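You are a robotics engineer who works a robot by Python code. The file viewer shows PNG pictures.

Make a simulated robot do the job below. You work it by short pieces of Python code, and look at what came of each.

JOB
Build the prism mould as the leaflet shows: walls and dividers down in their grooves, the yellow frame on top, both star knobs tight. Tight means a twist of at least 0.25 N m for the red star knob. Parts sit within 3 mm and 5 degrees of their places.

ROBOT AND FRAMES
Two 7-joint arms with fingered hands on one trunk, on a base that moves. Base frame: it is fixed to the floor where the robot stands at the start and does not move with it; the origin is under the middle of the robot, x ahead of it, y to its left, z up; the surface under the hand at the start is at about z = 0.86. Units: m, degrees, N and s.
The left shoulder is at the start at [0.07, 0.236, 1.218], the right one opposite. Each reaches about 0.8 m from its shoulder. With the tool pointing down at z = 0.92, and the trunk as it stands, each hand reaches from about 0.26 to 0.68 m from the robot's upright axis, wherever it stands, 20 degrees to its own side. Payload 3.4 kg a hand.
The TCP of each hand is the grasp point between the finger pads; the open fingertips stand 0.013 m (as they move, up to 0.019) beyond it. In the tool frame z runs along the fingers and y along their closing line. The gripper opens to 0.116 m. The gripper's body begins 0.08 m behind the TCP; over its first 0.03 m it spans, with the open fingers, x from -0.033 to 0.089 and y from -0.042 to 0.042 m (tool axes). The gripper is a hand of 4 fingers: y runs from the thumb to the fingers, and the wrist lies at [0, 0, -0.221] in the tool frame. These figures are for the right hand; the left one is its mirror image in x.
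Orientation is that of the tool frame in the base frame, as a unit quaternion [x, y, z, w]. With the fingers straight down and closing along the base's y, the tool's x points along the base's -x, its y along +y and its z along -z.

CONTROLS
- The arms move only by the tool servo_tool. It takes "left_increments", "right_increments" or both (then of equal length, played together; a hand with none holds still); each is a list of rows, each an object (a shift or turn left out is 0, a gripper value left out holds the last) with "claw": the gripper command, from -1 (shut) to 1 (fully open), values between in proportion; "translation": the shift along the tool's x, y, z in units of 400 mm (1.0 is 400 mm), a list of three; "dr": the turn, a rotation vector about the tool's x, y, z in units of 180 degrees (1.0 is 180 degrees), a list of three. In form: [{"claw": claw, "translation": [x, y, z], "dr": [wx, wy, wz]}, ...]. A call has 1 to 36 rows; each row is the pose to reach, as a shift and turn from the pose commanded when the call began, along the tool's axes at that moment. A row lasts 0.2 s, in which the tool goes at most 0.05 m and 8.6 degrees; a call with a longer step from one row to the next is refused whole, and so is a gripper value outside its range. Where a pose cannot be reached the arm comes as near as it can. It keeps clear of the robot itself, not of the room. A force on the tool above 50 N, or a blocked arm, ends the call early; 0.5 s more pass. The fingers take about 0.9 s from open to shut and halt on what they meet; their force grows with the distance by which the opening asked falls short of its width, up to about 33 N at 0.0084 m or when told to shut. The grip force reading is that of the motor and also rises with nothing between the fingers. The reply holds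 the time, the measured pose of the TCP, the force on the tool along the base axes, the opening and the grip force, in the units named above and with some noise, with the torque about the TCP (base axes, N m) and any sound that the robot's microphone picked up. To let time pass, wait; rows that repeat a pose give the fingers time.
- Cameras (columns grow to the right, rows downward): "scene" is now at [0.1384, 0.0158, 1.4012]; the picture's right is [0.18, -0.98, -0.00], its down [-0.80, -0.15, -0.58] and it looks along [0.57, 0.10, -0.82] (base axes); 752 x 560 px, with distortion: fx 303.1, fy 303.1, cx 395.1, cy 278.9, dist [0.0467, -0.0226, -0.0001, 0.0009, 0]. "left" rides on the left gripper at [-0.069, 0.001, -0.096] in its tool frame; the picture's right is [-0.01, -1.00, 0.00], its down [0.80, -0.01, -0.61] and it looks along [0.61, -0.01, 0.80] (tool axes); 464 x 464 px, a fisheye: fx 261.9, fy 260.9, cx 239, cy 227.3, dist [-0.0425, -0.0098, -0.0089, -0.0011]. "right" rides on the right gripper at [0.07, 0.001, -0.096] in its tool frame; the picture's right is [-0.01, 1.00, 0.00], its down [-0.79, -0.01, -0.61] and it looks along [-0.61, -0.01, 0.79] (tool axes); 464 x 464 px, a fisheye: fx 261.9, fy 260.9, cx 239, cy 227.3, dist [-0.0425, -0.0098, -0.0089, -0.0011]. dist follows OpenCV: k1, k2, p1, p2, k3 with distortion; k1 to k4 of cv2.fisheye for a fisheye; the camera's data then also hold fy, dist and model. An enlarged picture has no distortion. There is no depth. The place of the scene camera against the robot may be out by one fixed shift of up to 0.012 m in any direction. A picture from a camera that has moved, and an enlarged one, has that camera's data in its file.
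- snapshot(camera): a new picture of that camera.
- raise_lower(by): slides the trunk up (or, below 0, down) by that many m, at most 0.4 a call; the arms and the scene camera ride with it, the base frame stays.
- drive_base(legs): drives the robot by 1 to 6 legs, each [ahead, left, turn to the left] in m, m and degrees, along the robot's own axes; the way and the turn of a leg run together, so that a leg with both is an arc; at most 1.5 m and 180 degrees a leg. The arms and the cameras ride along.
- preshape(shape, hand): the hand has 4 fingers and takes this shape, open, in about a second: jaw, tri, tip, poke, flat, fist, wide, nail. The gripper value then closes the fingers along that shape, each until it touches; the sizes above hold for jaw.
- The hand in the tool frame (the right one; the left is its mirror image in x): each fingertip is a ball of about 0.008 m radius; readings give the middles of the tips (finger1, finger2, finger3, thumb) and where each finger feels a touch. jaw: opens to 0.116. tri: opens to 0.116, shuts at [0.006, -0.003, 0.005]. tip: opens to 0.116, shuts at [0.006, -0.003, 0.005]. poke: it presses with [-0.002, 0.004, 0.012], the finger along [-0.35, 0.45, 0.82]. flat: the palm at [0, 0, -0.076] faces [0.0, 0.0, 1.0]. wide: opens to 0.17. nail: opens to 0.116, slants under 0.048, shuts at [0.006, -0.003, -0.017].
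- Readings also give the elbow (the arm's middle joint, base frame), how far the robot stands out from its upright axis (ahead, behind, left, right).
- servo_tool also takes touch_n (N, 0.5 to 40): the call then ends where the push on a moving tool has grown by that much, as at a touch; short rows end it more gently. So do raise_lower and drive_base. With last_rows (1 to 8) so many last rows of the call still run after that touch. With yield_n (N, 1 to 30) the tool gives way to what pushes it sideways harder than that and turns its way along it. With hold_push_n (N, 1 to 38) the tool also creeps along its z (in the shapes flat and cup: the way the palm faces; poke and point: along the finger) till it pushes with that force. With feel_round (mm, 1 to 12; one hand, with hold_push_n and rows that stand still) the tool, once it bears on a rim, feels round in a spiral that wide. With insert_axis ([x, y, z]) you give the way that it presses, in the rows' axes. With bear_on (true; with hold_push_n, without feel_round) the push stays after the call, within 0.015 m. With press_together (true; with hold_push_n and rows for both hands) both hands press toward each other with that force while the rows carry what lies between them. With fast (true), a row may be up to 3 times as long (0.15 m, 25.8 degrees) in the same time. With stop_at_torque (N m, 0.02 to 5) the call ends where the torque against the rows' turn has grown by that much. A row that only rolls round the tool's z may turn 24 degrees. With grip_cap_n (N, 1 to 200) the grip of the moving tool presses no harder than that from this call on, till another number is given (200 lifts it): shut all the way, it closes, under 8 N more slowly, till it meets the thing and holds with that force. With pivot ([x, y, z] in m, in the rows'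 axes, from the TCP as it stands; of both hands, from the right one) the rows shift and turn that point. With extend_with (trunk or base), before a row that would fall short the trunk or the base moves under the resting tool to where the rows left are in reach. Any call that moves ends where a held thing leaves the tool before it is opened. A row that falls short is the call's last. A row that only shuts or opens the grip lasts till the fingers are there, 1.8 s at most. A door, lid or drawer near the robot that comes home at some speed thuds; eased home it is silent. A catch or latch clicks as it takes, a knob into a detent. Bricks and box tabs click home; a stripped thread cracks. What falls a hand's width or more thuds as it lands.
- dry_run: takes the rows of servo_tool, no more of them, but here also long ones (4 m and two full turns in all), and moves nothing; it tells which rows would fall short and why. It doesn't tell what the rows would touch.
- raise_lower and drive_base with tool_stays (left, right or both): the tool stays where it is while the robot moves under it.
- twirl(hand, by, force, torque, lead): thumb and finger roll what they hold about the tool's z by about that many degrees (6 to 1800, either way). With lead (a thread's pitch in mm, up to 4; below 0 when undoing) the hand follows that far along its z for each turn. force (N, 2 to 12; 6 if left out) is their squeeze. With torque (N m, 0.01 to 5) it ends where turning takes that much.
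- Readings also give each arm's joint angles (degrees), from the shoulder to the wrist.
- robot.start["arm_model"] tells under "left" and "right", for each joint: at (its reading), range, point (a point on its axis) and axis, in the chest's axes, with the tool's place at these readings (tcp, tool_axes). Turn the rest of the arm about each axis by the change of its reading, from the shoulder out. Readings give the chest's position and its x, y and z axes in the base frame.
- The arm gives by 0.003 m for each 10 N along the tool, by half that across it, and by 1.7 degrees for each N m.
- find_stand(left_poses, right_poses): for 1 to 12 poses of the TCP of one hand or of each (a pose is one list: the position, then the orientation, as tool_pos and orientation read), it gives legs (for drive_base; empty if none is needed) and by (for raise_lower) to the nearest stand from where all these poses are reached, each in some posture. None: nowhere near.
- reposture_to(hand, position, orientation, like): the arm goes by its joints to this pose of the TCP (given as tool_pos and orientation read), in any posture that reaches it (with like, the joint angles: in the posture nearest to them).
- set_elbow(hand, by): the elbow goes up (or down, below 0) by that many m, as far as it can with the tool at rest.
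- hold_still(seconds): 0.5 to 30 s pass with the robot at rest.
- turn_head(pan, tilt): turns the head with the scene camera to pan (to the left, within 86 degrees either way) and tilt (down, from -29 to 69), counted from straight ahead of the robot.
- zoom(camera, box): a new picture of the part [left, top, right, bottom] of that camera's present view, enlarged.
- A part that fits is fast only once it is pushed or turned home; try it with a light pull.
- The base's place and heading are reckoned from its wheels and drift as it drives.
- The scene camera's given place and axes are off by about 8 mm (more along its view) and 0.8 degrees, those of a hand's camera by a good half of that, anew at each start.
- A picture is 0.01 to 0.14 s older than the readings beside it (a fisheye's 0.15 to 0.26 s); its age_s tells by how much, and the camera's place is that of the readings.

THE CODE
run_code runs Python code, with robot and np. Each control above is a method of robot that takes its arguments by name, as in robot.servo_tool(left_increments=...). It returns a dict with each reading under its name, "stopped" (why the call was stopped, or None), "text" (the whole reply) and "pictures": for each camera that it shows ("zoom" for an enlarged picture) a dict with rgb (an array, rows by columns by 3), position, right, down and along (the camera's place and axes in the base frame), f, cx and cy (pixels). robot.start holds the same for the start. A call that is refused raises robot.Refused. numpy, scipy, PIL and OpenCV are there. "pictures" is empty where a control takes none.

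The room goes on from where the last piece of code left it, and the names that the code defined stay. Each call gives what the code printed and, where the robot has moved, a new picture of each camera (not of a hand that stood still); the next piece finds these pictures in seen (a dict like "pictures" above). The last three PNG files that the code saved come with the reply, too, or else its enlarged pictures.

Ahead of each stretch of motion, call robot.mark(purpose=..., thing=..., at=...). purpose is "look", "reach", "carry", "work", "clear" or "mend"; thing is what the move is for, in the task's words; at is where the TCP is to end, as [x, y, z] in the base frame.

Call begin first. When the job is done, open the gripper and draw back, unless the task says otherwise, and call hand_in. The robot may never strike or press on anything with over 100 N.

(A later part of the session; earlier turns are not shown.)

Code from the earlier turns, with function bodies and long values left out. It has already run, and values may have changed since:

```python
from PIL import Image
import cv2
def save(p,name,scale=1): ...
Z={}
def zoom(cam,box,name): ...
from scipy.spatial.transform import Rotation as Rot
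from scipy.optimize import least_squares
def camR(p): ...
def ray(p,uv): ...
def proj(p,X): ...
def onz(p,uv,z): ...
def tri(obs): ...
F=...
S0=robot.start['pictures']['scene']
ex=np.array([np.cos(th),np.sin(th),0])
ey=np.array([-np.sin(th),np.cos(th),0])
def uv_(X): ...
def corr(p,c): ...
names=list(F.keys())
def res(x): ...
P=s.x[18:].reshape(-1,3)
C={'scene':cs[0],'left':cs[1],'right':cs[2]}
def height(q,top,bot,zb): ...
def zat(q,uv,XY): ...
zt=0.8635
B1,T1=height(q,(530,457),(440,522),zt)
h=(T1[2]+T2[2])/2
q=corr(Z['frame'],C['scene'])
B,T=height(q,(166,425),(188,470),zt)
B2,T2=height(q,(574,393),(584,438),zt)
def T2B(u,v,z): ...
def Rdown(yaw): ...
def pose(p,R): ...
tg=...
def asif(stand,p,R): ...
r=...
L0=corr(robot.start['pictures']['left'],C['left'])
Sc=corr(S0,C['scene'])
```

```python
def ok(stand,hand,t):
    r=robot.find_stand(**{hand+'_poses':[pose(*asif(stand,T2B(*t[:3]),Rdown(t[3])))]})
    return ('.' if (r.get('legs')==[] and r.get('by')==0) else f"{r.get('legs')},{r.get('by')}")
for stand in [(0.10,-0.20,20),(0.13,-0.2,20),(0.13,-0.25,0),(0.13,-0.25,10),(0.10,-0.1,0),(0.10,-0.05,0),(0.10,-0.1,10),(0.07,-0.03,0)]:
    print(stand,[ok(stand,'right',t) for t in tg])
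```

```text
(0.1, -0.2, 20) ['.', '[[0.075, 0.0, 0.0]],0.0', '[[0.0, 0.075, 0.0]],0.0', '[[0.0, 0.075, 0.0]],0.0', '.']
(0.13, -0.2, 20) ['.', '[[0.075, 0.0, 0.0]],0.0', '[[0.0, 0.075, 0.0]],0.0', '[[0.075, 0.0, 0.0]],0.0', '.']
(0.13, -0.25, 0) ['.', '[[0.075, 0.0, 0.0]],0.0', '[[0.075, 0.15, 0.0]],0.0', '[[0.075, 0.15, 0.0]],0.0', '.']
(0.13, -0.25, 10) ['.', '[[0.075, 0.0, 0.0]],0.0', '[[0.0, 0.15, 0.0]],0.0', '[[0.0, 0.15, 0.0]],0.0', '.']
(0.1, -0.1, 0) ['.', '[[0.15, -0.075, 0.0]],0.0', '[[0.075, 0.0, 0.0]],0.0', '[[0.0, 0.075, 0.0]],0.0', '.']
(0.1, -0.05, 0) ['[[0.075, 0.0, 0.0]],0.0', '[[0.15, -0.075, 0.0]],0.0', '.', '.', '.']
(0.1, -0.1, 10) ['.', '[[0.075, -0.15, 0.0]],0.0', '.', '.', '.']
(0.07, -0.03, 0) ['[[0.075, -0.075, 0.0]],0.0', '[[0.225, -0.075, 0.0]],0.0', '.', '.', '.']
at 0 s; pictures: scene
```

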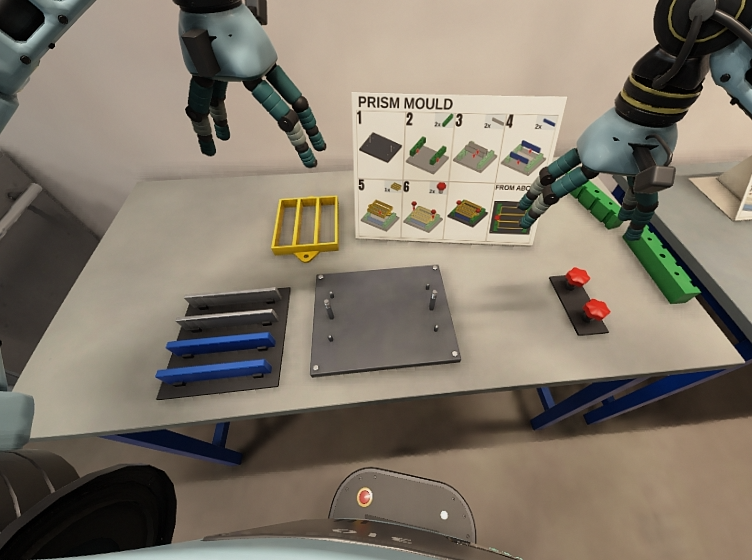

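```python
AM=robot.start['arm_model']
def fk(hand,q):
    m=AM[hand]; R=np.eye(3); t=np.zeros(3); pts=[]
    for i in range(7):
        a=np.array(m['axis'][i]); a=a/np.linalg.norm(a); p=np.array(m['point'][i])
        pts.append(R@p+t)
        Ri=Rot.from_rotvec(a*np.radians(q[i]-m['at'][i])).as_matrix()
        t=R@(p-Ri@p)+t; R=R@Ri
    return R@np.array(m['tcp'])+t, R@np.array(m['tool_axes']).T, np.array(pts)
q=np.array(AM['right']['at'],float)
for e in (2,10,20,30,40,60,90,120,144):
    q[3]=e; _,_,pts=fk('right',q); print(e,np.linalg.norm(pts[5]-pts[1]))
cur={'left':(np.array(robot.start['left_tool_pos']),Rot.from_quat(robot.start['left_orientation']).as_matrix()),
     'right':(np.array(robot.start['right_tool_pos']),Rot.from_quat(robot.start['right_orientation']).as_matrix())}
def row(p0,R0,p,R,claw=None):
    d={'translation':[float(x) for x in R0.T@(p-p0)/0.4],'dr':[float(x) for x in Rot.from_matrix(R0.T@R).as_rotvec()/np.pi]}
    if claw is not None: d['claw']=float(claw)
    return d
p0,R0=cur['right']
for d in (0.48,0.51,0.53,0.55,0.57):
    p=np.array([0.07+d,-0.236,0.895])
    r=robot.dry_run(right_increments=[row(p0,R0,(p+p0)/2,Rdown(80)),row(p0,R0,p,Rdown(170))]); print(d,r['text'])
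```

```text
2 0.5778143281499227
10 0.5797065198797388
20 0.5781109134892349
30 0.5721273685421193
40 0.5618018006061755
60 0.528474507377781
90 0.4489499489811897
120 0.33907148266996173
144 0.23451134012018712
0.48 every row is in reach
right fingertips at the last pose, as now bent (base frame): [[0.556, -0.305, 0.89], [0.518, -0.298, 0.89], [0.541, -0.168, 0.89], [0.579, -0.175, 0.89]]
0.51 every row is in reach
right fingertips at the last pose, as now bent (base frame): [[0.586, -0.305, 0.89], [0.548, -0.298, 0.89], [0.571, -0.168, 0.89], [0.609, -0.175, 0.89]]
0.53 every row is in reach
right fingertips at the last pose, as now bent (base frame): [[0.606, -0.305, 0.89], [0.568, -0.298, 0.89], [0.591, -0.168, 0.89], [0.629, -0.175, 0.89]]
0.55 every row is in reach
right fingertips at the last pose, as now bent (base frame): [[0.626, -0.305, 0.89], [0.588, -0.298, 0.89], [0.611, -0.168, 0.89], [0.649, -0.175, 0.89]]
0.57 every row is in reach
right fingertips at the last pose, as now bent (base frame): [[0.646, -0.305, 0.89], [0.608, -0.298, 0.89], [0.631, -0.168, 0.89], [0.669, -0.175, 0.89]]
at 0 s; pictures: scene
```

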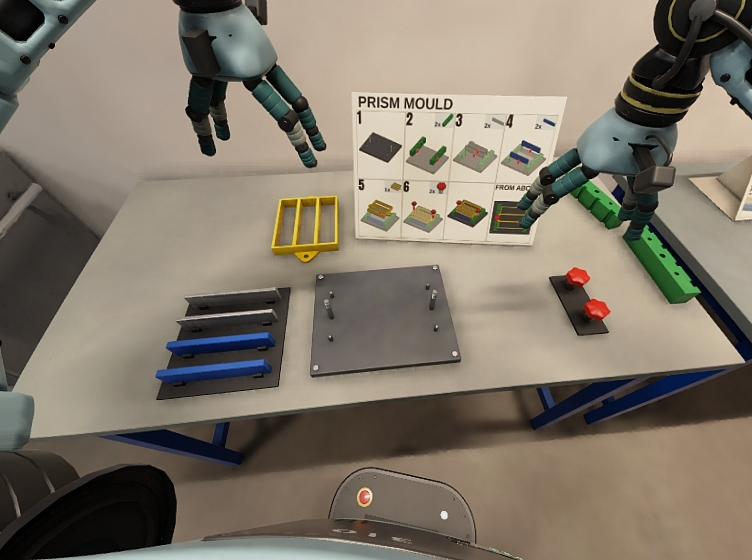

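```python
from scipy.spatial.transform import Slerp
last=robot.start
def upd(r):
    global last
    last=r
    for h in ('left','right'):
        if h+'_tool_pos' in r: cur[h]=(np.array(r[h+'_tool_pos']),Rot.from_quat(r[h+'_orientation']).as_matrix())
    return r
def yawof(R): return np.degrees(np.arctan2(-R[1,0],-R[0,0]))
def tiltof(R): return np.degrees(np.array([R[:,2]@ex,R[:,2]@ey]))
def path(p0,R0,wps,step=0.035,astep=7.5,n=None,blend=0.04):
    """wps: list of (p,R); rounded corners, eased ends. returns list of (p,R)"""
    P=[p0]+[np.array(w[0],float) for w in wps]; Rs=[R0]+[w[1] for w in wps]
    L=[max(np.linalg.norm(P[i+1]-P[i])/step,np.degrees(Rot.from_matrix(Rs[i].T@Rs[i+1]).magnitude())/astep,1e-6) for i in range(len(wps))]
    S=np.r_[0,np.cumsum(L)]; P=np.array(P); sl=Slerp(S,Rot.from_matrix(np.array(Rs)))
    if n is None: n=int(np.ceil(S[-1]*1.0+ (2 if S[-1]>2 else 0.5)))
    w=np.ones(n)
    if n>=4: w[0]=w[-1]=0.35; w[1]=w[-2]=0.75
    s=np.cumsum(w)/w.sum()*S[-1]; out=[]
    for si in s:
        si=min(si,S[-1]); b=min(blend/step,si,S[-1]-si); ss=np.linspace(si-b,si+b,9)
        p=np.array([np.interp(ss,S,P[:,k]).mean() for k in range(3)])
        out.append((p,sl(si).as_matrix()))
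    return out
def rows_for(hand,pl,claw=None,start=None):
    p0,R0=start or cur[hand]
    cl=claw if isinstance(claw,(list,np.ndarray)) else [claw]*len(pl)
    return [row(p0,R0,p,R,c) for (p,R),c in zip(pl,cl)]
def cw(w): return float(np.clip(w/0.116*2-1,-1,1))
def brief(r,hands=('left','right')):
    s=f"t={r.get('time_s')} stopped={r.get('stopped')}"
    for h in hands:
        if h+'_tool_pos' not in r: continue
        p,R=cur[h]
        s+=f"\n {h}: uvz={uv_(p)} yaw={yawof(R)-16:.2f} tilt={tiltof(R).round(2)} F={r[h+'_force']} T={r[h+'_torque']} w={r[h+'_grip_width']} gf={r[h+'_gripper_force']} q={r[h+'_joint angles']}"
    known=('time_s','left_','right_','trunk travel','robot x','stands out','chest','head pan')
    ex_=[l for l in r['text'].split('\n') if not l.startswith(known) or 'touch' in l]
    if ex_: s+='\n '+' | '.join(ex_)
    print(s)
A=(0.10,-0.20,20)
def dr(hand,seq,stand):
    p0,R0=cur[hand]
    for k in range(1,len(seq)+1):
        rr=[row(p0,R0,*asif(stand,T2B(*t[:3]),Rdown(16+t[3]))) for t in seq[:k]]
    try: print(robot.dry_run(**{hand+'_increments':rr})['text'])
    except Exception as e: print('ERR',e)
dr('right',[(0.55,-0.4,1.06,100),(0.5035,-0.62,1.0,179),(0.5035,-0.62,0.888,179),(0.5035,-0.62,1.0,179),(0.45,-0.3,1.0,180),(0.438,-0.05,1.0,180)],A)
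dr('right',[(0.55,-0.4,1.06,100),(0.45,-0.3,1.0,179),(0.438,-0.119,0.99,180),(0.438,-0.119,0.90,180),(0.438,-0.119,1.0,180),(0.48,-0.55,1.0,185),(0.717,-0.585,0.98,192),(0.717,-0.585,0.888,192)],A)
dr('left',[(0.498,0.267,1.0,90),(0.498,0.267,0.895,90),(0.349,0.267,0.895,90),(0.365,-0.02,0.97,90),(0.365,-0.02,0.91,90),(0.512,-0.02,0.91,90)],A)
p0,R0=cur['right'];p1,R1=cur['left']
seqR=[(0.55,-0.4,1.06,100),(0.45,-0.3,1.0,179),(0.438,-0.05,1.0,180),(0.438,0.078,0.99,180),(0.438,0.078,0.9,180)]
seqL=[(0.498,0.267,1.02,90)]*5
print(robot.dry_run(right_increments=[row(p0,R0,*asif(A,T2B(*t[:3]),Rdown(16+t[3]))) for t in seqR],left_increments=[row(p1,R1,*asif(A,T2B(*t[:3]),Rdown(16+t[3]))) for t in seqL])['text'])
```

```text
right hand would fall short: row 5, 6 (row 5: joint 4 at its end (1 is at the shoulder); short by 0.152 m and 0.0 degrees; another posture of the arm reaches the last pose; with extend_with the robot looks for a place from which the rows are in reach)
right fingertips at the last pose, as now bent (base frame): [[0.363, -0.044, 0.995], [0.327, -0.031, 0.995], [0.372, 0.093, 0.995], [0.408, 0.08, 0.995]]
right hand would fall short: row 2, 6 (row 2: joint 4 at its end (1 is at the shoulder); short by 0.028 m and 14.0 degrees; another posture of the arm reaches the last pose; with extend_with the robot looks for a place from which the rows are in reach)
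right fingertips at the last pose, as now bent (base frame): [[0.456, -0.641, 0.883], [0.419, -0.636, 0.883], [0.437, -0.505, 0.883], [0.475, -0.511, 0.883]]
every row is in reach
left fingertips at the last pose, as now bent (base frame): [[0.393, 0.069, 0.905], [0.38, 0.033, 0.905], [0.504, -0.012, 0.905], [0.517, 0.023, 0.906]]
right hand would fall short: row 2 (row 2: joint 4 at its end (1 is at the shoulder); short by 0.028 m and 14.0 degrees; another posture of the arm reaches the last pose; with extend_with the robot looks for a place from which the rows are in reach)
left fingertips at the last pose, as now bent (base frame): [[0.478, 0.343, 1.015], [0.465, 0.307, 1.015], [0.589, 0.262, 1.016], [0.602, 0.298, 1.016]]
right fingertips at the last pose, as now bent (base frame): [[0.407, 0.076, 0.895], [0.371, 0.089, 0.895], [0.416, 0.213, 0.895], [0.452, 0.2, 0.895]]
at 0 s; pictures: scene
```

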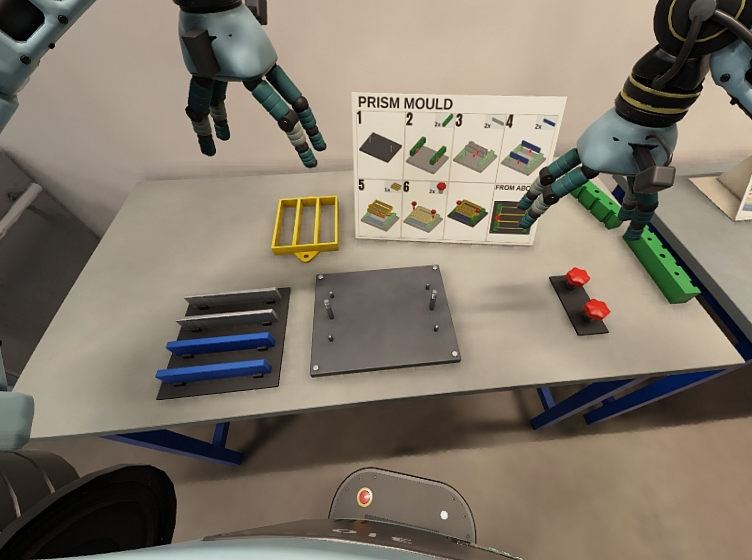

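```python
A=(0.075,-0.20,20)
dr('right',[(0.56,-0.4,1.07,90),(0.5035,-0.62,1.0,179),(0.5035,-0.62,0.888,179),(0.5035,-0.62,0.98,179),(0.51,-0.5,0.98,180),(0.51,-0.4,0.98,180),(0.50,-0.3,0.99,180),(0.46,-0.1,1.0,180),(0.438,0.078,0.99,180),(0.438,0.078,0.9,180),(0.438,0.078,0.99,180)],A)
dr('right',[(0.56,-0.4,1.07,90),(0.5035,-0.62,1.0,179),(0.717,-0.585,0.98,192),(0.717,-0.585,0.888,192),(0.717,-0.585,0.96,192),(0.52,-0.55,0.98,185),(0.51,-0.4,0.98,180),(0.50,-0.3,0.99,180),(0.438,-0.119,0.99,180),(0.438,-0.119,0.90,180)],A)
dr('left',[(0.498,0.267,1.0,90),(0.498,0.267,0.895,90),(0.349,0.267,0.895,90),(0.365,-0.02,0.97,90),(0.365,-0.02,0.91,90),(0.512,-0.02,0.91,90)],A)
```

```text
every row is in reach
right fingertips at the last pose, as now bent (base frame): [[0.43, 0.068, 0.985], [0.394, 0.081, 0.985], [0.439, 0.205, 0.985], [0.475, 0.192, 0.985]]
every row is in reach
right fingertips at the last pose, as now bent (base frame): [[0.363, -0.117, 0.895], [0.327, -0.104, 0.895], [0.372, 0.02, 0.895], [0.408, 0.007, 0.895]]
every row is in reach
left fingertips at the last pose, as now bent (base frame): [[0.417, 0.06, 0.905], [0.404, 0.024, 0.905], [0.528, -0.021, 0.906], [0.541, 0.015, 0.906]]
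at 0 s; pictures: scene
```

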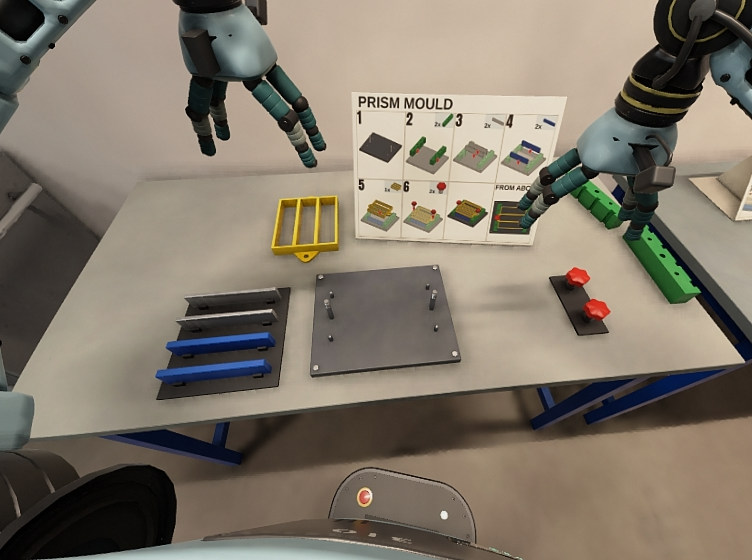

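```python
def arc_leg(target_xy,heading):
    x,y,h=last['robot x, y, heading']; a=np.radians(h); d=np.array(target_xy[:2])-[x,y]
    d=np.array([[np.cos(a),np.sin(a)],[-np.sin(a),np.cos(a)]])@d; t=np.radians(heading-h)
    V=np.array([[np.sin(t),-(1-np.cos(t))],[1-np.cos(t),np.sin(t)]])/t
    v=np.linalg.solve(V,d); return [float(v[0]),float(v[1]),float(np.degrees(t))]
leg=arc_leg(T2B(A[0],A[1],0),16+A[2]); print(leg,T2B(A[0],A[1],0))
robot.mark(purpose='reach',thing='first green wall',at=list(map(float,T2B(0.5035,-0.62,0.888))))
r=upd(robot.drive_base(legs=[leg])); print(r['text'])
```

```text
[0.0677731345119416, -0.20576610063105122, 36.20000000000001] [ 0.1272 -0.1716  0.    ]
time_s: 2.5
left_tool_pos: [0.3691, 0.3086, 1.1867]
left_orientation: [-0.299, 0.954, -0.001, -0.001]
left_force: [0.6, -0.7, 0.3]
left_torque: [0.01, -0.01, -0.04]
left_grip_width: 0.116
left_gripper_force: 0.0
left_shape: jaw
left_fingertips: [[-0.0194, 0.0655, 0.0051], [0.0184, 0.0656, 0.0053], [0.0189, -0.0676, 0.0051], [-0.0195, -0.0656, 0.0049]]
left_joint angles: [104.8, 50.4, -75.6, 91.2, -79.1, 115.3, -45.6]
left_elbow: [0.0885, 0.3242, 1.2741]
right_tool_pos: [0.6173, -0.0258, 1.1194]
right_orientation: [-0.299, 0.954, 0.0, -0.002]
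right_force: [-0.3, 0.0, -0.7]
right_torque: [0.03, -0.04, 0.02]
right_grip_width: 0.1159
right_gripper_force: 0.0
right_shape: jaw
right_fingertips: [[0.0184, 0.0658, 0.0044], [-0.0183, 0.0657, 0.0046], [-0.0181, -0.0655, 0.0047], [0.0196, -0.0659, 0.0052]]
right_joint angles: [88.2, 35.7, -65.8, 92.6, -90.5, 113.2, 146.5]
right_elbow: [0.5922, -0.3045, 1.2244]
trunk travel left (down, up): [-0.725, 0.215]
robot x, y, heading: [0.126, -0.1766, 34.6]
stands out: [0.571, 0.263, 0.5, 0.449]
chest position: [0.13, -0.1727, 1.2192]
chest axes: [[0.821, 0.5709, -0.0034], [-0.5709, 0.821, 0.0001], [0.0028, 0.0018, 1.0]]
head pan, tilt: [10.3, 54.6]
at 3 s; pictures: scene, right, left
```

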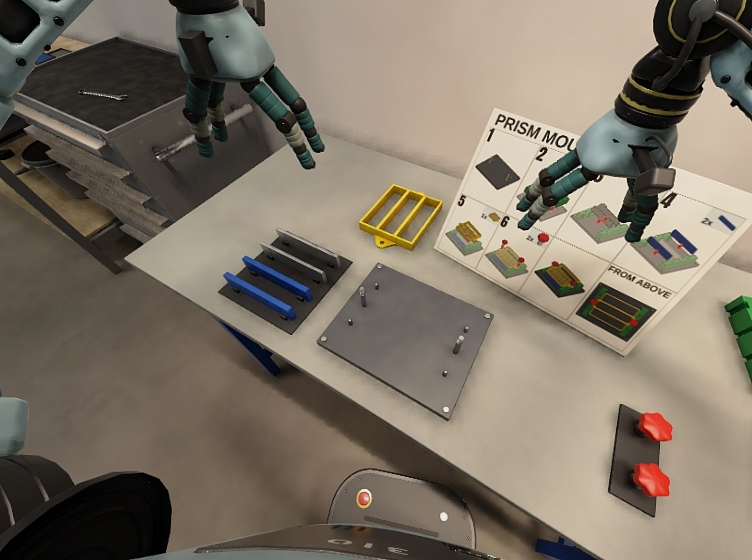

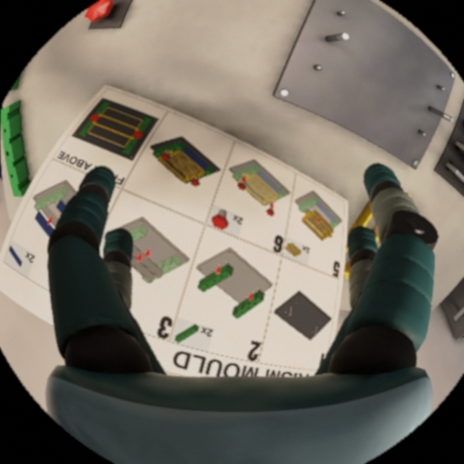

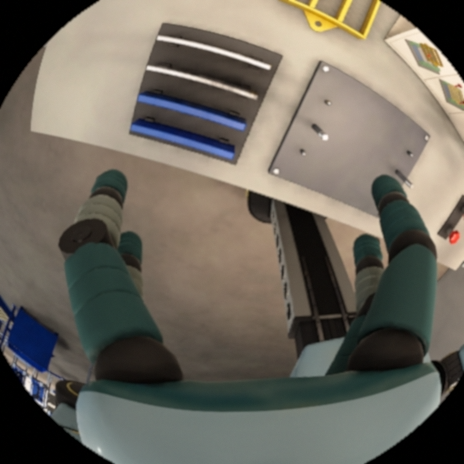

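```python
SA=dict(seen)
zoom('scene',[305,255,505,425],'plateA')
zoom('left',[262,50,437,225],'LplateA')
zoom('right',[270,0,464,180],'RplateA')
```

```text
at 3 s; pictures: plateA.png, LplateA.png, RplateA.png
```

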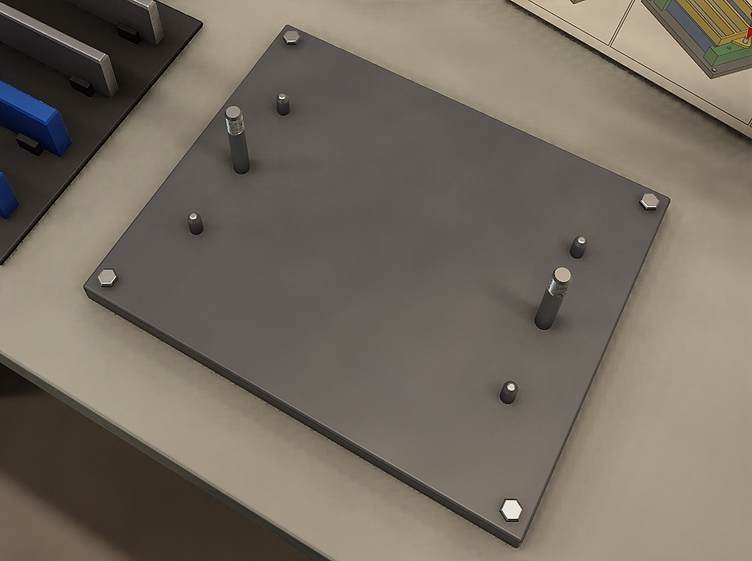

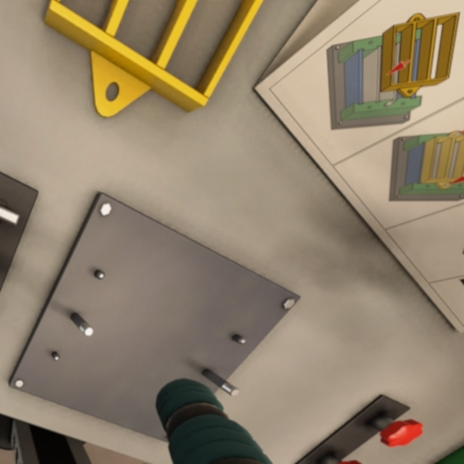

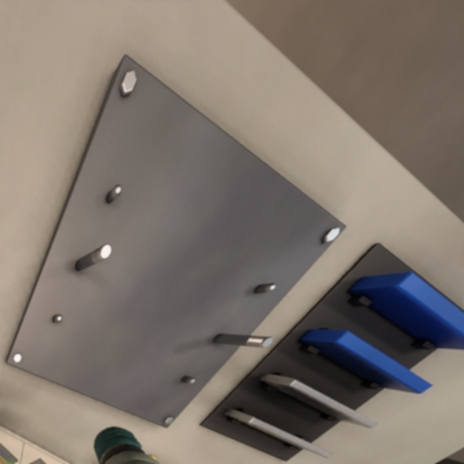

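```python
OBS={}  # picture name -> (cam, stand, {pt:uv})
for j,(zn,cam) in enumerate([('plate','scene'),('Lplate','left'),('Rplate','right')]): OBS[zn]=(cam,0,{n:F[n][j] for n in names})
OBS['plateA']=('scene',1,dict(bFL=(291,37),bFR=(650,201),bNL=(107,277),bNR=(511,509),dLF=(282,96),dLN=(193,216),dRF=(581,240),dRN=(511,387),sL=(233,112),sR=(562,274)))
OBS['LplateA']=('left',1,dict(bFL=(105,209),bFR=(289,304),bNL=(19,384),dLF=(101,276),dLN=(57,358),dRF=(243,341),sL=(89,332),sR=(235,392)))
OBS['RplateA']=('right',1,dict(bNR=(130,81),bFR=(17,358),bNL=(333,234),bFL=(169,421),dRN=(118,189),dRF=(59,318),sR=(105,251),sL=(268,342),dLN=(272,287),dLF=(193,380)))
OBS['knobs']=('scene',0,dict(k1=(337,107),k2=(466,334)))
OBS['Rknobs']=('right',0,dict(k2=(164,215),k1=(264,404)))
STAND=1; CAMS=['scene','left','right']; PT={n:p for n,p in zip(names,P)}; SO={}
def standx(q,s):
    Rz=Rot.from_euler('z',s[2]).as_matrix(); c=np.array([0.43,0.1,0]); q=dict(q)
    q['position']=Rz@(q['position']-c)+c+[s[0],s[1],0]
    for k in ('right','down','along'): q[k]=Rz@q[k]
    return q
def BA(verbose=True,pn=(0.0004,0.06)):
    global PT,SO,PC
    pics=list(OBS); cnt={}
    for z_ in pics:
        for n in OBS[z_][2]: cnt[n]=cnt.get(n,0)+1
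    pts=[n for n in cnt if cnt[n]>=2]; st=sorted({OBS[z_][1] for z_ in pics}-{STAND})
    for n in pts:
        if n not in PT: PT[n]=tri([(corr(Z[z_],C[OBS[z_][0]]),OBS[z_][2][n]) for z_ in pics if n in OBS[z_][2]])[0]
    a=18;b=a+3*len(st);c=b+6*len(pics)
    def unpack(x): return x[:a].reshape(3,6),dict(zip(st,x[a:b].reshape(-1,3))),x[b:c].reshape(-1,6),dict(zip(pts,x[c:].reshape(-1,3)))
    def res(x,det=False):
        cs,so,pc,Pp=unpack(x); r=[];D={}
        for j,(sr,s_) in enumerate([(0.8,0.008),(0.45,0.0045),(0.45,0.0045)]): r+=list(cs[j,:3]/np.radians(sr)*1.5)+list(cs[j,3:]/s_*1.5)
        for s_ in st: r+=list(so[s_]/[0.01,0.01,0.02])
        for i,z_ in enumerate(pics):
            cam,s_,o=OBS[z_]; q=corr(Z[z_],cs[CAMS.index(cam)]+pc[i])
            if s_!=STAND: q=standx(q,so[s_])
            r+=list(pc[i,:3]/np.radians(pn[1]))+list(pc[i,3:]/pn[0])
            ns=[n for n in o if n in Pp]
            if ns:
                e=np.atleast_2d(proj(q,[Pp[n] for n in ns]))-np.array([o[n] for n in ns]); r+=list(e.ravel()/0.8); D[z_]=np.abs(e).max().round(1)
        for g in (['bFL','bFR','bNL','bNR'],['dLF','dLN','dRF','dRN'],['sL','sR'],['k1','k2']):
            zz=np.array([Pp[n][2] for n in g if n in Pp]); r+=list((zz-zz.mean())/0.0002)
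        return D if det else np.array(r)
    x0=np.r_[np.array([C[k] for k in CAMS]).ravel(),np.array([SO.get(s_,np.zeros(3)) for s_ in st]).ravel(),np.zeros(6*len(pics)),np.array([PT[n] for n in pts]).ravel()]
    s=least_squares(res,x0,x_scale=0.001,method='lm'); cs,SO,pc,Pp=unpack(s.x); PT.update(Pp); PC=dict(zip(pics,pc))
    for j,k in enumerate(CAMS): C[k]=cs[j]
    sd=np.sqrt(np.diag(np.linalg.inv(s.jac.T@s.jac))); sdp=dict(zip(pts,sd[c:].reshape(-1,3)))
    if verbose:
        for j,k in enumerate(CAMS): print(k,np.degrees(cs[j,:3]).round(2),(cs[j,3:]*1000).round(1),'sd',np.degrees(sd[6*j:6*j+3]).round(2),(sd[6*j+3:6*j+6]*1000).round(1))
        print('stands',SO,'chi',np.sqrt(np.mean(s.fun**2)).round(2),res(s.x,True))
        for n in pts: print(n,uv_(PT[n]),(sdp[n]*1000).round(1))
def cam(zn,c=None,stand=None):
    p=Z[zn] if isinstance(zn,str) else zn
    if c is None: c=OBS[zn][0]
    q=corr(p,C[c])
    if stand is not None and stand!=STAND: q=standx(q,SO[stand])
    return q
BA()
q=cam('g1','scene',0); print([uv_(onz(q,uv,0.9027)) for uv in [(311,119),(391,222),(477,334)]])
```

```text
scene [0.85 0.28 0.09] [-7.9 -3.3  2.1] sd [0.18 0.2  0.17] [2.7 2.9 3.1]
left [ 0.32 -0.02 -0.13] [-0.   1.   1.7] sd [0.21 0.19 0.19] [2.7 2.3 2.2]
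right [ 0.17 -0.09 -0.05] [-2.4  1.6  0.4] sd [0.16 0.16 0.18] [2.6 2.2 2.2]
stands {0: array([ 0.0071, -0.0049, -0.0154])} chi 0.6 {'plate': np.float64(0.9), 'Lplate': np.float64(0.9), 'Rplate': np.float64(1.9), 'plateA': np.float64(0.9), 'LplateA': np.float64(0.8), 'RplateA': np.float64(1.2), 'knobs': np.float64(0.6), 'Rknobs': np.float64(0.7)}
bFL [0.5454 0.0938 0.8819] [2.3 2.5 4.1]
bFR [ 0.5415 -0.1523  0.8819] [2.4 2.3 4.1]
bNL [0.3486 0.0965 0.882 ] [2.5 2.3 4.1]
bNR [ 0.3451 -0.1492  0.882 ] [2.3 2.5 4.1]
dLF [0.4945 0.07   0.8938] [2.2 2.3 4. ]
dLN [0.3991 0.0713 0.8937] [2.3 2.2 4. ]
dRF [ 0.4912 -0.1267  0.8938] [2.3 2.3 4. ]
dRN [ 0.3961 -0.1254  0.8938] [2.2 2.3 4. ]
sL [0.4464 0.0705 0.9384] [2.2 2.2 3.6]
sR [ 0.4437 -0.126   0.9382] [2.2 2.3 3.6]
k1 [ 0.4638 -0.4201  0.9191] [3.1 4.2 4.5]
k2 [ 0.3892 -0.4185  0.9192] [2.8 4.3 4.5]
[array([ 0.551 , -0.6307,  0.9027]), array([ 0.503 , -0.6292,  0.9027]), array([ 0.4552, -0.6273,  0.9027])]
at 3 s; pictures: none, as the robot has not moved
```

```python
def W(u,v,z,yaw): return (T2B(u,v,z),Rdown(16+yaw))
def go(right=None,left=None,rc=None,lc=None,step=0.035,astep=7.5,n=None,hold=0,blend=0.04,show=True,dry=False,**kw):
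    hs={h:w for h,w in (('right',right),('left',left)) if w is not None}
    N=n or max(len(path(*cur[h],w,step,astep,blend=blend)) for h,w in hs.items()); args={}
    for h,w in hs.items():
        pl=path(*cur[h],w,step,astep,n=N,blend=blend); pl+=[pl[-1]]*hold; c=rc if h=='right' else lc
        if isinstance(c,tuple): c=list(np.linspace(c[0],c[1],N+1)[1:])+[c[1]]*hold
        args[h+'_increments']=rows_for(h,pl,c)
    if dry: print(N,robot.dry_run(**args)['text']); return
    r=upd(robot.servo_tool(**args,**kw))
    if show: brief(r,tuple(hs))
    return r
print(uv_(cur['right'][0]),yawof(cur['right'][1])-16)
wr=[W(0.56,-0.42,1.07,100),W(0.503,-0.632,0.975,178)]; wl=[W(0.506,0.259,1.01,89)]
go(right=wr,left=wl,rc=(1,cw(0.07)),dry=True)
robot.mark(purpose='reach',thing='first green wall',at=list(map(float,T2B(0.503,-0.632,0.888))))
r=go(right=wr,left=wl,rc=(1,cw(0.07)))
```

```text
[ 0.5863 -0.195   1.1194] 18.803906708518824
24 every row is in reach
left fingertips at the last pose, as now bent (base frame): [[0.345, 0.389, 1.006], [0.355, 0.353, 1.006], [0.482, 0.387, 1.006], [0.472, 0.424, 1.006]]
right fingertips at the last pose, as now bent (base frame): [[0.692, -0.528, 0.97], [0.655, -0.537, 0.97], [0.623, -0.409, 0.97], [0.66, -0.4, 0.97]]
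t=8.5 stopped=None
 right: uvz=[ 0.5023 -0.6314  0.9741] yaw=-182.22 tilt=[0.02 0.11] F=[-0.5, 0.3, 0.2] T=[0.02, -0.01, 0.01] w=0.0701 gf=0.1 q=[82.4, 118.0, -89.1, 113.5, -89.0, 83.1, -73.5]
 left: uvz=[0.5037 0.2592 1.0107] yaw=88.95 tilt=[-0.3   0.21] F=[0.2, 0.3, -0.1] T=[0.03, -0.03, 0.02] w=0.116 gf=0.0 q=[94.6, 47.4, -94.3, 76.1, -86.9, 90.1, 8.6]
 left joints allow a turn about the tool's z of: [180.0, -160.0] | right joints allow a turn about the tool's z of: [240.0, -90.0]
at 9 s; pictures: scene, right, left
```

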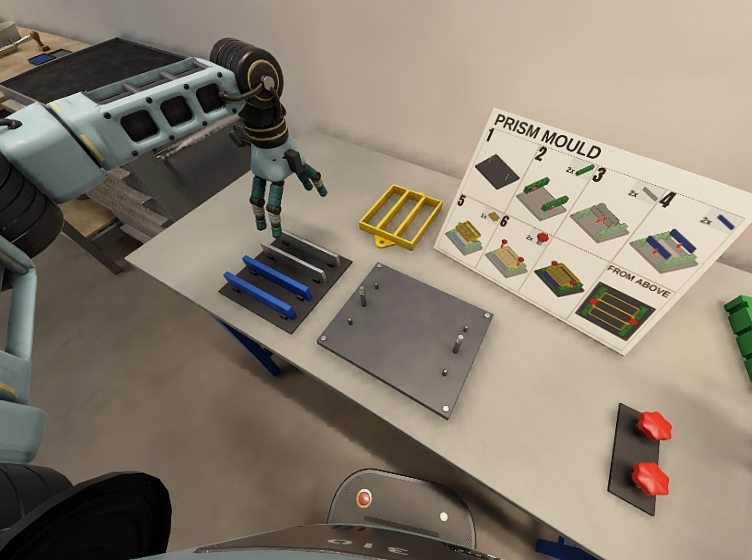

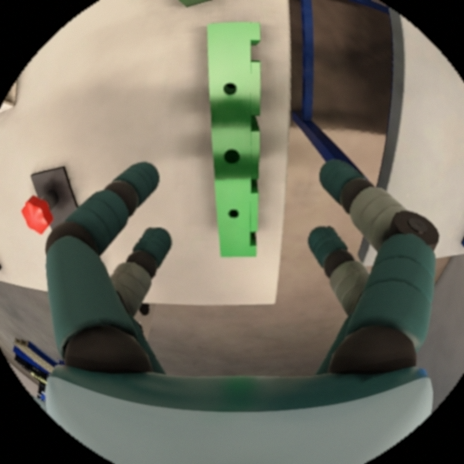

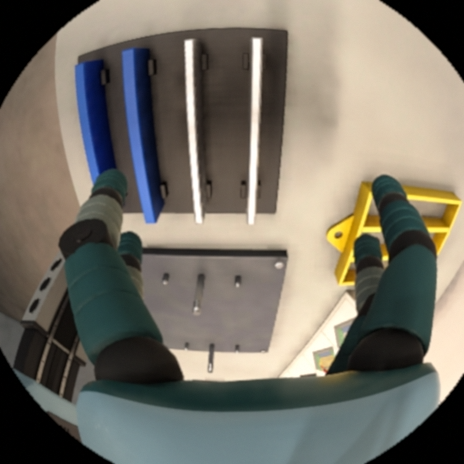

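```python
Z['R1']=seen['right']; Z['L1']=seen['left']; Z['S1']=seen['scene']
zoom('right',[165,70,305,230],'Rw1')
zoom('left',[140,235,300,385],'Lplate2')
def rectify(q,z,u0,u1,v0,v1,ppm=4,grid=0.01):
    # top view (u up, v left) of plane z; ppm px per mm
    H=int(round((u1-u0)*1000*ppm));Wd=int(round((v1-v0)*1000*ppm))
    uu=u1-np.arange(H)/1000/ppm; vv=v1-np.arange(Wd)/1000/ppm
    X=uu[:,None,None]*ex+vv[None,:,None]*ey+np.array([0,0,z])
    m=proj(q,X.reshape(-1,3)).reshape(H,Wd,2).astype(np.float32)
    im=cv2.remap(np.ascontiguousarray(q['rgb']),m[...,0],m[...,1],cv2.INTER_CUBIC)
    if grid:
        for u in np.arange(np.ceil(u0/grid)*grid,u1,grid):
            y=int(round((u1-u)*1000*ppm)); cv2.line(im,(0,y),(8,y),(255,255,0),1); cv2.putText(im,f"{u*1000:.0f}",(10,y+4),0,0.35,(255,255,0),1)
        for v in np.arange(np.ceil(v0/grid)*grid,v1,grid):
            x=int(round((v1-v)*1000*ppm)); cv2.line(im,(x,0),(x,8),(255,255,0),1); cv2.putText(im,f"{v*1000:.0f}",(x-12,20),0,0.35,(255,255,0),1)
    return im
Image.fromarray(rectify(cam(Z['R1'],'right'),0.9025,0.395,0.61,-0.68,-0.58)).save('a.png')
```

```text
at 9 s; pictures: Rw1.png, Lplate2.png, a.png
```

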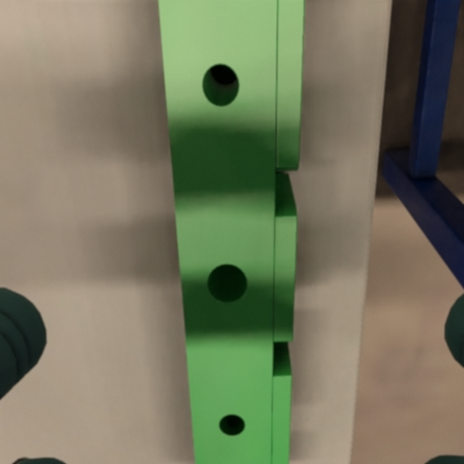

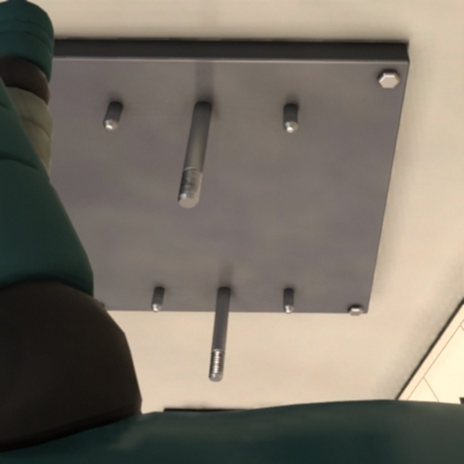

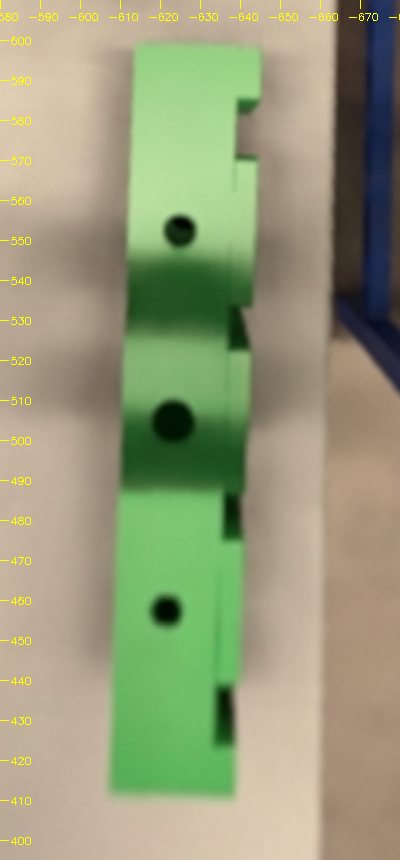

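```python
zoom('left',[150,255,260,325],'Lplate2b')
zoom('left',[175,320,275,380],'Lplate2c')
zoom('right',[215,85,295,165],'Rgroove')
```

```text
at 9 s; pictures: Lplate2b.png, Lplate2c.png, Rgroove.png
```

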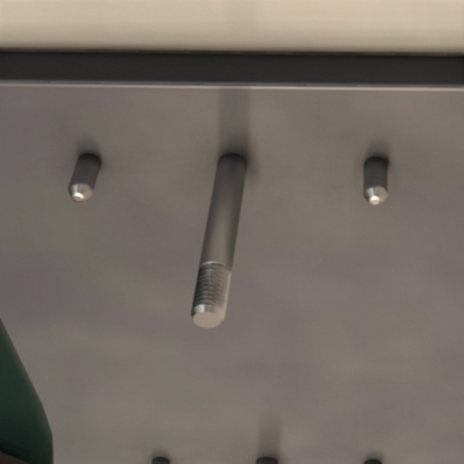

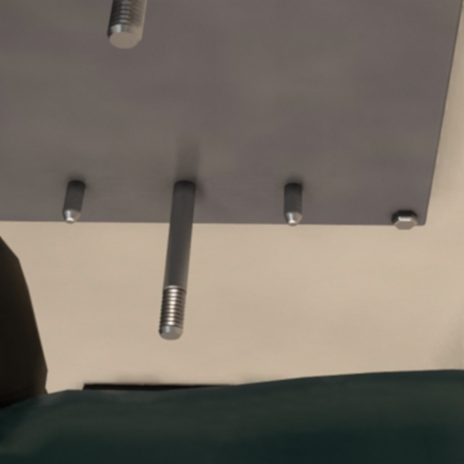

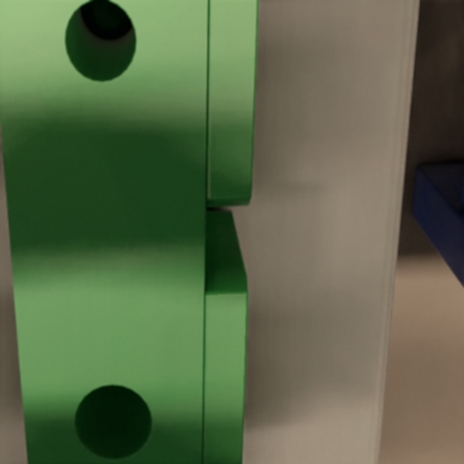

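```python
OBS['g1']=('scene',0,dict(h1f=(311,119),h1c=(391,222),h1n=(477,334)))
OBS['Rw1']=('right',1,dict(h1f=(220.5,84.5),h1c=(227,283),h1n=(231.5,425)))
OBS['Lplate2']=('left',1,dict(bFL=(389,79.5),bFR=(355,311)))
OBS['Lplate2b']=('left',1,dict(dLN=(78.5,197),dLF=(375,200),sL=(207,319)))
OBS['Lplate2c']=('left',1,dict(sL=(124,40),sR=(170.5,336),dRN=(70,221),dRF=(293,223),bFR=(404,225)))
BA()
q=cam('Rw1'); zt_=np.mean([PT[n][2] for n in ('h1f','h1c','h1n')])
print([uv_(onz(q,OBS['Rw1'][2][n],zt_)) for n in ('h1f','h1c','h1n')])
print('edges',[uv_(onz(q,uv,zt_)) for uv in [(159,0),(194,462),(303,0),(290,462),(296,216),(292,341),(299,168),(290,374)]])
```

```text
scene [0.89 0.27 0.18] [-10.7  -4.6   2.6] sd [0.16 0.15 0.11] [2.2 2.  1.9]
left [ 0.6   0.05 -0.08] [-4.5  0.4  1.2] sd [0.09 0.13 0.1 ] [1.1 1.4 1.7]
right [ 0.18 -0.14  0.03] [-0.1  3.   1.6] sd [0.15 0.12 0.15] [1.4 1.5 1.7]
stands {0: array([ 0.0048, -0.0043, -0.0158])} chi 0.57 {'plate': np.float64(1.1), 'Lplate': np.float64(0.8), 'Rplate': np.float64(2.0), 'plateA': np.float64(0.7), 'LplateA': np.float64(0.5), 'RplateA': np.float64(1.1), 'knobs': np.float64(0.6), 'Rknobs': np.float64(0.8), 'g1': np.float64(0.2), 'Rw1': np.float64(0.2), 'Lplate2': np.float64(0.3), 'Lplate2b': np.float64(0.4), 'Lplate2c': np.float64(0.5)}
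bFL [0.5471 0.098  0.8804] [1.  0.6 2.3]
bFR [ 0.5427 -0.1492  0.8806] [1.3 0.8 2.3]
bNL [0.3495 0.1009 0.8805] [0.8 0.8 2.3]
bNR [ 0.3455 -0.1457  0.8806] [1.  1.1 2.3]
dLF [0.4959 0.0741 0.8925] [1.  0.6 2.2]
dLN [0.4001 0.0755 0.8924] [0.8 0.7 2.2]
dRF [ 0.4924 -0.1234  0.8924] [1.2 0.8 2.2]
dRN [ 0.3967 -0.122   0.8924] [1.  1.  2.2]
sL [0.4478 0.0748 0.9369] [0.8 0.7 2.2]
sR [ 0.4446 -0.1227  0.9367] [1.1 0.9 2.2]
k1 [ 0.4643 -0.4181  0.9174] [2.4 2.  3.4]
k2 [ 0.3894 -0.4162  0.9175] [2.  2.2 3.4]
h1f [ 0.5502 -0.6275  0.9021] [1.1 1.3 2.6]
h1c [ 0.5023 -0.6258  0.9021] [0.9 1.3 2.5]
h1n [ 0.4544 -0.624   0.902 ] [0.9 1.2 2.5]
[array([ 0.5502, -0.6275,  0.9021]), array([ 0.5024, -0.6257,  0.9021]), array([ 0.4545, -0.6239,  0.9021])]
edges [array([ 0.5667, -0.6153,  0.9021]), array([ 0.44  , -0.6102,  0.9021]), array([ 0.5651, -0.6465,  0.9021]), array([ 0.4384, -0.6429,  0.9021]), array([ 0.5196, -0.645 ,  0.9021]), array([ 0.4837, -0.6438,  0.9021]), array([ 0.5312, -0.6457,  0.9021]), array([ 0.4725, -0.6431,  0.9021])]
at 9 s; pictures: none, as the robot has not moved
```

```python
r=go(right=[W(0.5023,-0.6287,0.94,177.85),W(0.5023,-0.6287,0.888,177.85)],rc=(cw(0.07),cw(0.05)),step=0.02,blend=0.015)
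def grip(hand,w=None,claw=None,n=1,**kw):
    c=claw if claw is not None else cw(w)
    r=upd(robot.servo_tool(**{hand+'_increments':[{'claw':c}]*n},**kw)); brief(r,(hand,)); print(' tips',r[hand+'_fingertips']); return r
if r['stopped'] is None: r=grip('right',claw=-1)
```

```text
t=10.8 stopped=stopped in row 7 (right hand): the held thing left the tool; the commanded pose is now the measured one
 right: uvz=[ 0.5017 -0.6282  0.8871] yaw=-181.75 tilt=[0.31 0.53] F=[0.0, -0.4, 0.4] T=[0.01, 0.04, 0.01] w=0.0486 gf=0.0 q=[79.4, 113.1, -102.9, 109.7, -93.3, 66.8, -72.8]
 right joints allow a turn about the tool's z of: [240.0, -100.0] | stopped in row 7 (right hand): the held thing left the tool; the commanded pose is now the measured one
at 11 s; pictures: scene, right
```

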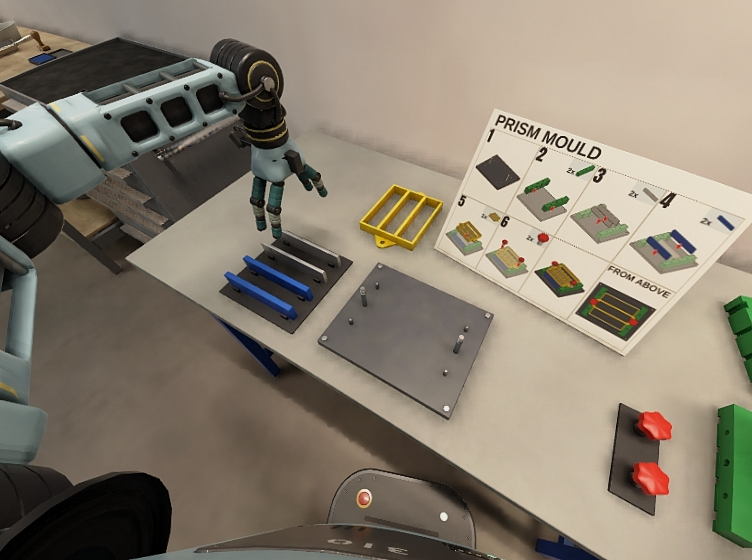

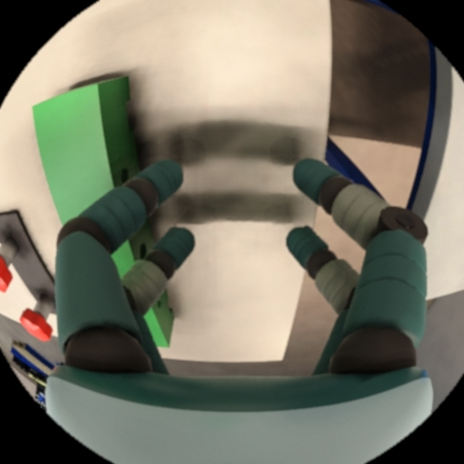

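```python
print(last['text'])
Z['R2']=seen['right']; Z['S2']=seen['scene']
p0=T2B(0.5023,-0.6314,0.9741);R0=Rdown(16-182.22)
pl=path(p0,R0,[W(0.5023,-0.6287,0.94,177.85),W(0.5023,-0.6287,0.888,177.85)],0.02,7.5,blend=0.015)
for p,R in pl: print(uv_(p),yawof(R)-16,row(p0,R0,p,R))
qa=np.array([82.4,118.0,-89.1,113.5,-89.0,83.1,-73.5]);qb=np.array(last['right_joint angles'])
for t in np.linspace(0,1,5): print(fk('right',qa+(qb-qa)*t)[0])
zoom('right',[20,50,180,210],'Rfall')
zoom('scene',[652,280,752,560],'Sfall')
```

```text
time_s: 10.8
left_tool_pos: [0.4123, 0.3889, 1.0119]
left_orientation: [0.793, -0.609, -0.002, 0.001]
left_force: [-0.8, 0.6, 0.0]
left_torque: [-0.02, 0.04, 0.02]
left_grip_width: 0.116
left_gripper_force: 0.0
left_shape: jaw
left_fingertips: [[-0.0194, 0.0655, 0.0051], [0.0184, 0.0656, 0.0053], [0.0189, -0.0676, 0.0051], [-0.0195, -0.0656, 0.0049]]
left_joint angles: [94.5, 47.4, -94.3, 76.1, -87.0, 90.0, 8.7]
left_elbow: [0.1112, 0.3262, 1.232]
right_tool_pos: [0.6554, -0.4656, 0.8871]
right_orientation: [0.992, 0.124, 0.002, -0.005]
right_force: [0.0, -0.4, 0.4]
right_torque: [0.01, 0.04, 0.01]
right_grip_width: 0.0486
right_gripper_force: 0.0
right_shape: jaw
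right_fingertips: [[0.0192, 0.0318, 0.0049], [-0.0185, 0.0334, 0.0049], [-0.0194, -0.0314, 0.0048], [0.0186, -0.0322, 0.0041]]
right_joint angles: [79.4, 113.1, -102.9, 109.7, -93.3, 66.8, -72.8]
right_elbow: [0.4015, -0.5917, 1.2292]
right joints allow a turn about the tool's z of: [240.0, -100.0]
trunk travel left (down, up): [-0.725, 0.215]
robot x, y, heading: [0.126, -0.1766, 34.6]
stands out: [0.637, 0.263, 0.483, 0.611]
chest position: [0.1274, -0.1736, 1.2193]
chest axes: [[0.8209, 0.571, -0.0015], [-0.571, 0.8209, -0.0002], [0.0011, 0.001, 1.0]]
head pan, tilt: [10.3, 54.6]
stopped in row 7 (right hand): the held thing left the tool; the commanded pose is now the measured one
[ 0.5023 -0.6309  0.9683] -182.20812612712356 {'translation': [-4.4352672983070284e-05, -0.001144121240088703, 0.014460680895923835], 'dr': [0.0, 0.0, -6.596596042453567e-05]}
[ 0.5023 -0.63    0.9559] -182.18268211381698 {'translation': [-0.00013939411509011486, -0.003595809611707119, 0.045447854244332606], 'dr': [0.0, 0.0, -0.0002073215899056637]}
[ 0.5023 -0.629   0.9394] -182.15000000000003 {'translation': [-0.00023168659516548386, -0.005976585778109237, 0.08679921784091463], 'dr': [0.0, 0.0, -0.00038888888888879123]}
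[ 0.5023 -0.6287  0.9228] -182.15000000000003 {'translation': [-0.0002614721532846307, -0.006744933825698457, 0.12821436470253658], 'dr': [0.0, 0.0, -0.00038888888888879123]}
[ 0.5023 -0.6287  0.9062] -182.15000000000003 {'translation': [-0.0002614721532846307, -0.006744933825698457, 0.16965990532037617], 'dr': [0.0, 0.0, -0.00038888888888879123]}
[ 0.5023 -0.6287  0.8938] -182.15000000000003 {'translation': [-0.0002614721532846307, -0.006744933825698457, 0.20074406078375567], 'dr': [0.0, 0.0, -0.00038888888888879123]}
[ 0.5023 -0.6287  0.888 ] -182.15000000000003 {'translation': [-0.0002614721532846307, -0.006744933825698457, 0.21524999999999983], 'dr': [0.0, 0.0, -0.00038888888888879123]}
[ 0.2637 -0.5434 -0.2418]
[ 0.2668 -0.5431 -0.2642]
[ 0.268  -0.5426 -0.2866]
[ 0.2675 -0.5417 -0.3089]
[ 0.2651 -0.5406 -0.3309]
at 11 s; pictures: Rfall.png, Sfall.png
```

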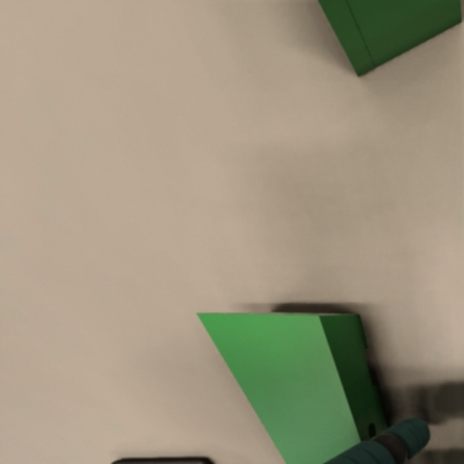

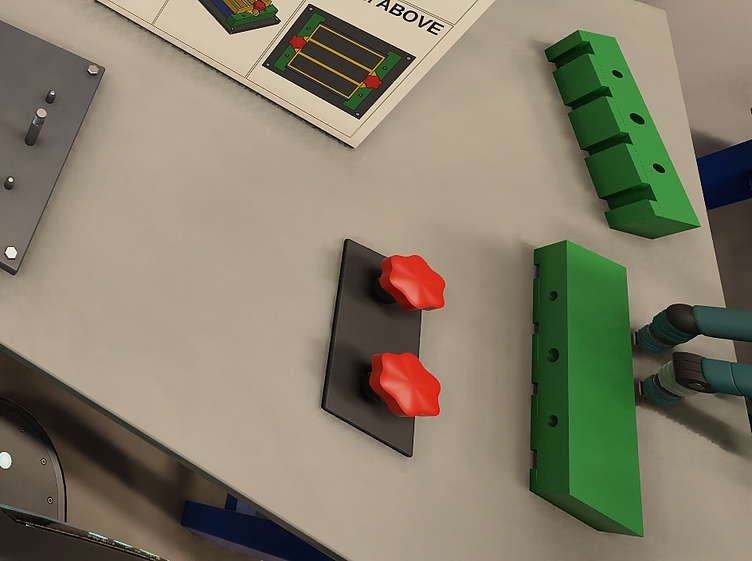

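```python
q=cam(Z['Sfall'],'scene'); zk=0.894
cs_=[uv_(onz(q,uv,zk)) for uv in [(566,240),(626,267),(569,495),(642,536)]]; print(cs_)
q2=cam(Z['Rfall'],'right'); print([uv_(onz(q2,uv,zk)) for uv in [(197,313),(319,316)]])
print([ (uv_(tri([(q,a),(q2,b)])[0]),tri([(q,a),(q2,b)])[1]) for a,b in [((566,240),(197,313)),((626,267),(319,316))]])
print('wall2',[uv_(onz(q,uv,0.902)) for uv in [(617,73),(637,119),(659,168)]])
q3=cam(Z['R2'],'right'); print([uv_(onz(q3,uv,zk)) for uv in [(33,107),(98,85),(169,347)]])
def Rx(a): return Rot.from_euler('x',a,degrees=True).as_matrix()
Hc=T2B(0.47,-0.11,1.04); Hy=40; Ht=55
RR=Rdown(16+Hy)@Rx(-Ht); RL=RR@Rx(90); print(RR,RL)
pR=Hc+RR[:,0]*0.056-RR[:,2]*0.009; pL=Hc-RR[:,0]*0.019-RL[:,2]*0.006
def drw(hand,wps):
    p0,R0=cur[hand]; return [row(p0,R0,p,R) for p,R in wps]
wr=[W(0.56,-0.555,0.97,178),W(0.56,-0.555,0.887,178),W(0.55,-0.555,0.99,178),W(0.52,-0.45,1.03,140),W(0.50,-0.3,1.04,90),(pR,RR),(pR-RR[:,2]*0.07,RR),W(0.52,-0.45,1.05,20),W(0.717,-0.595,0.98,11),W(0.717,-0.595,0.888,11)]
lw=(cur['left'][0],cur['left'][1])
wl=[lw,lw,lw,lw,(pL-RL[:,2]*0.09,RL),(pL,RL),(pL,RL),W(0.464,-0.123,1.02,0),W(0.464,-0.123,0.98,0),W(0.464,-0.123,0.90,0)]
print(robot.dry_run(right_increments=drw('right',wr),left_increments=drw('left',wl))['text'])
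```

```text
[array([ 0.5665, -0.5365,  0.894 ]), array([ 0.5652, -0.5764,  0.894 ]), array([ 0.378, -0.525,  0.894]), array([ 0.3765, -0.5639,  0.894 ])]
[array([ 0.5703, -0.5373,  0.894 ]), array([ 0.5679, -0.5772,  0.894 ])]
[(array([ 0.569 , -0.5373,  0.8929]), array([1.5158, 1.5158])), (array([ 0.567 , -0.5771,  0.893 ]), array([0.9919, 0.9919]))]
wall2 [array([ 0.7638, -0.585 ,  0.902 ]), array([ 0.7155, -0.5948,  0.902 ]), array([ 0.6693, -0.6049,  0.902 ])]
[array([ 0.5697, -0.5378,  0.894 ]), array([ 0.5674, -0.5772,  0.894 ]), array([ 0.3817, -0.5662,  0.894 ])]
[[-0.5592 -0.4755 -0.6791]
 [-0.829   0.3207  0.4581]
 [ 0.      0.8192 -0.5736]] [[-0.5592 -0.6791  0.4755]
 [-0.829   0.4581 -0.3207]
 [ 0.     -0.5736 -0.8192]]
every row is in reach
left fingertips at the last pose, as now bent (base frame): [[0.481, 0.077, 0.893], [0.444, 0.067, 0.893], [0.48, -0.06, 0.893], [0.517, -0.05, 0.893]]
right fingertips at the last pose, as now bent (base frame): [[0.823, -0.355, 0.882], [0.856, -0.337, 0.882], [0.886, -0.395, 0.882], [0.852, -0.412, 0.882]]
at 11 s; pictures: scene
```

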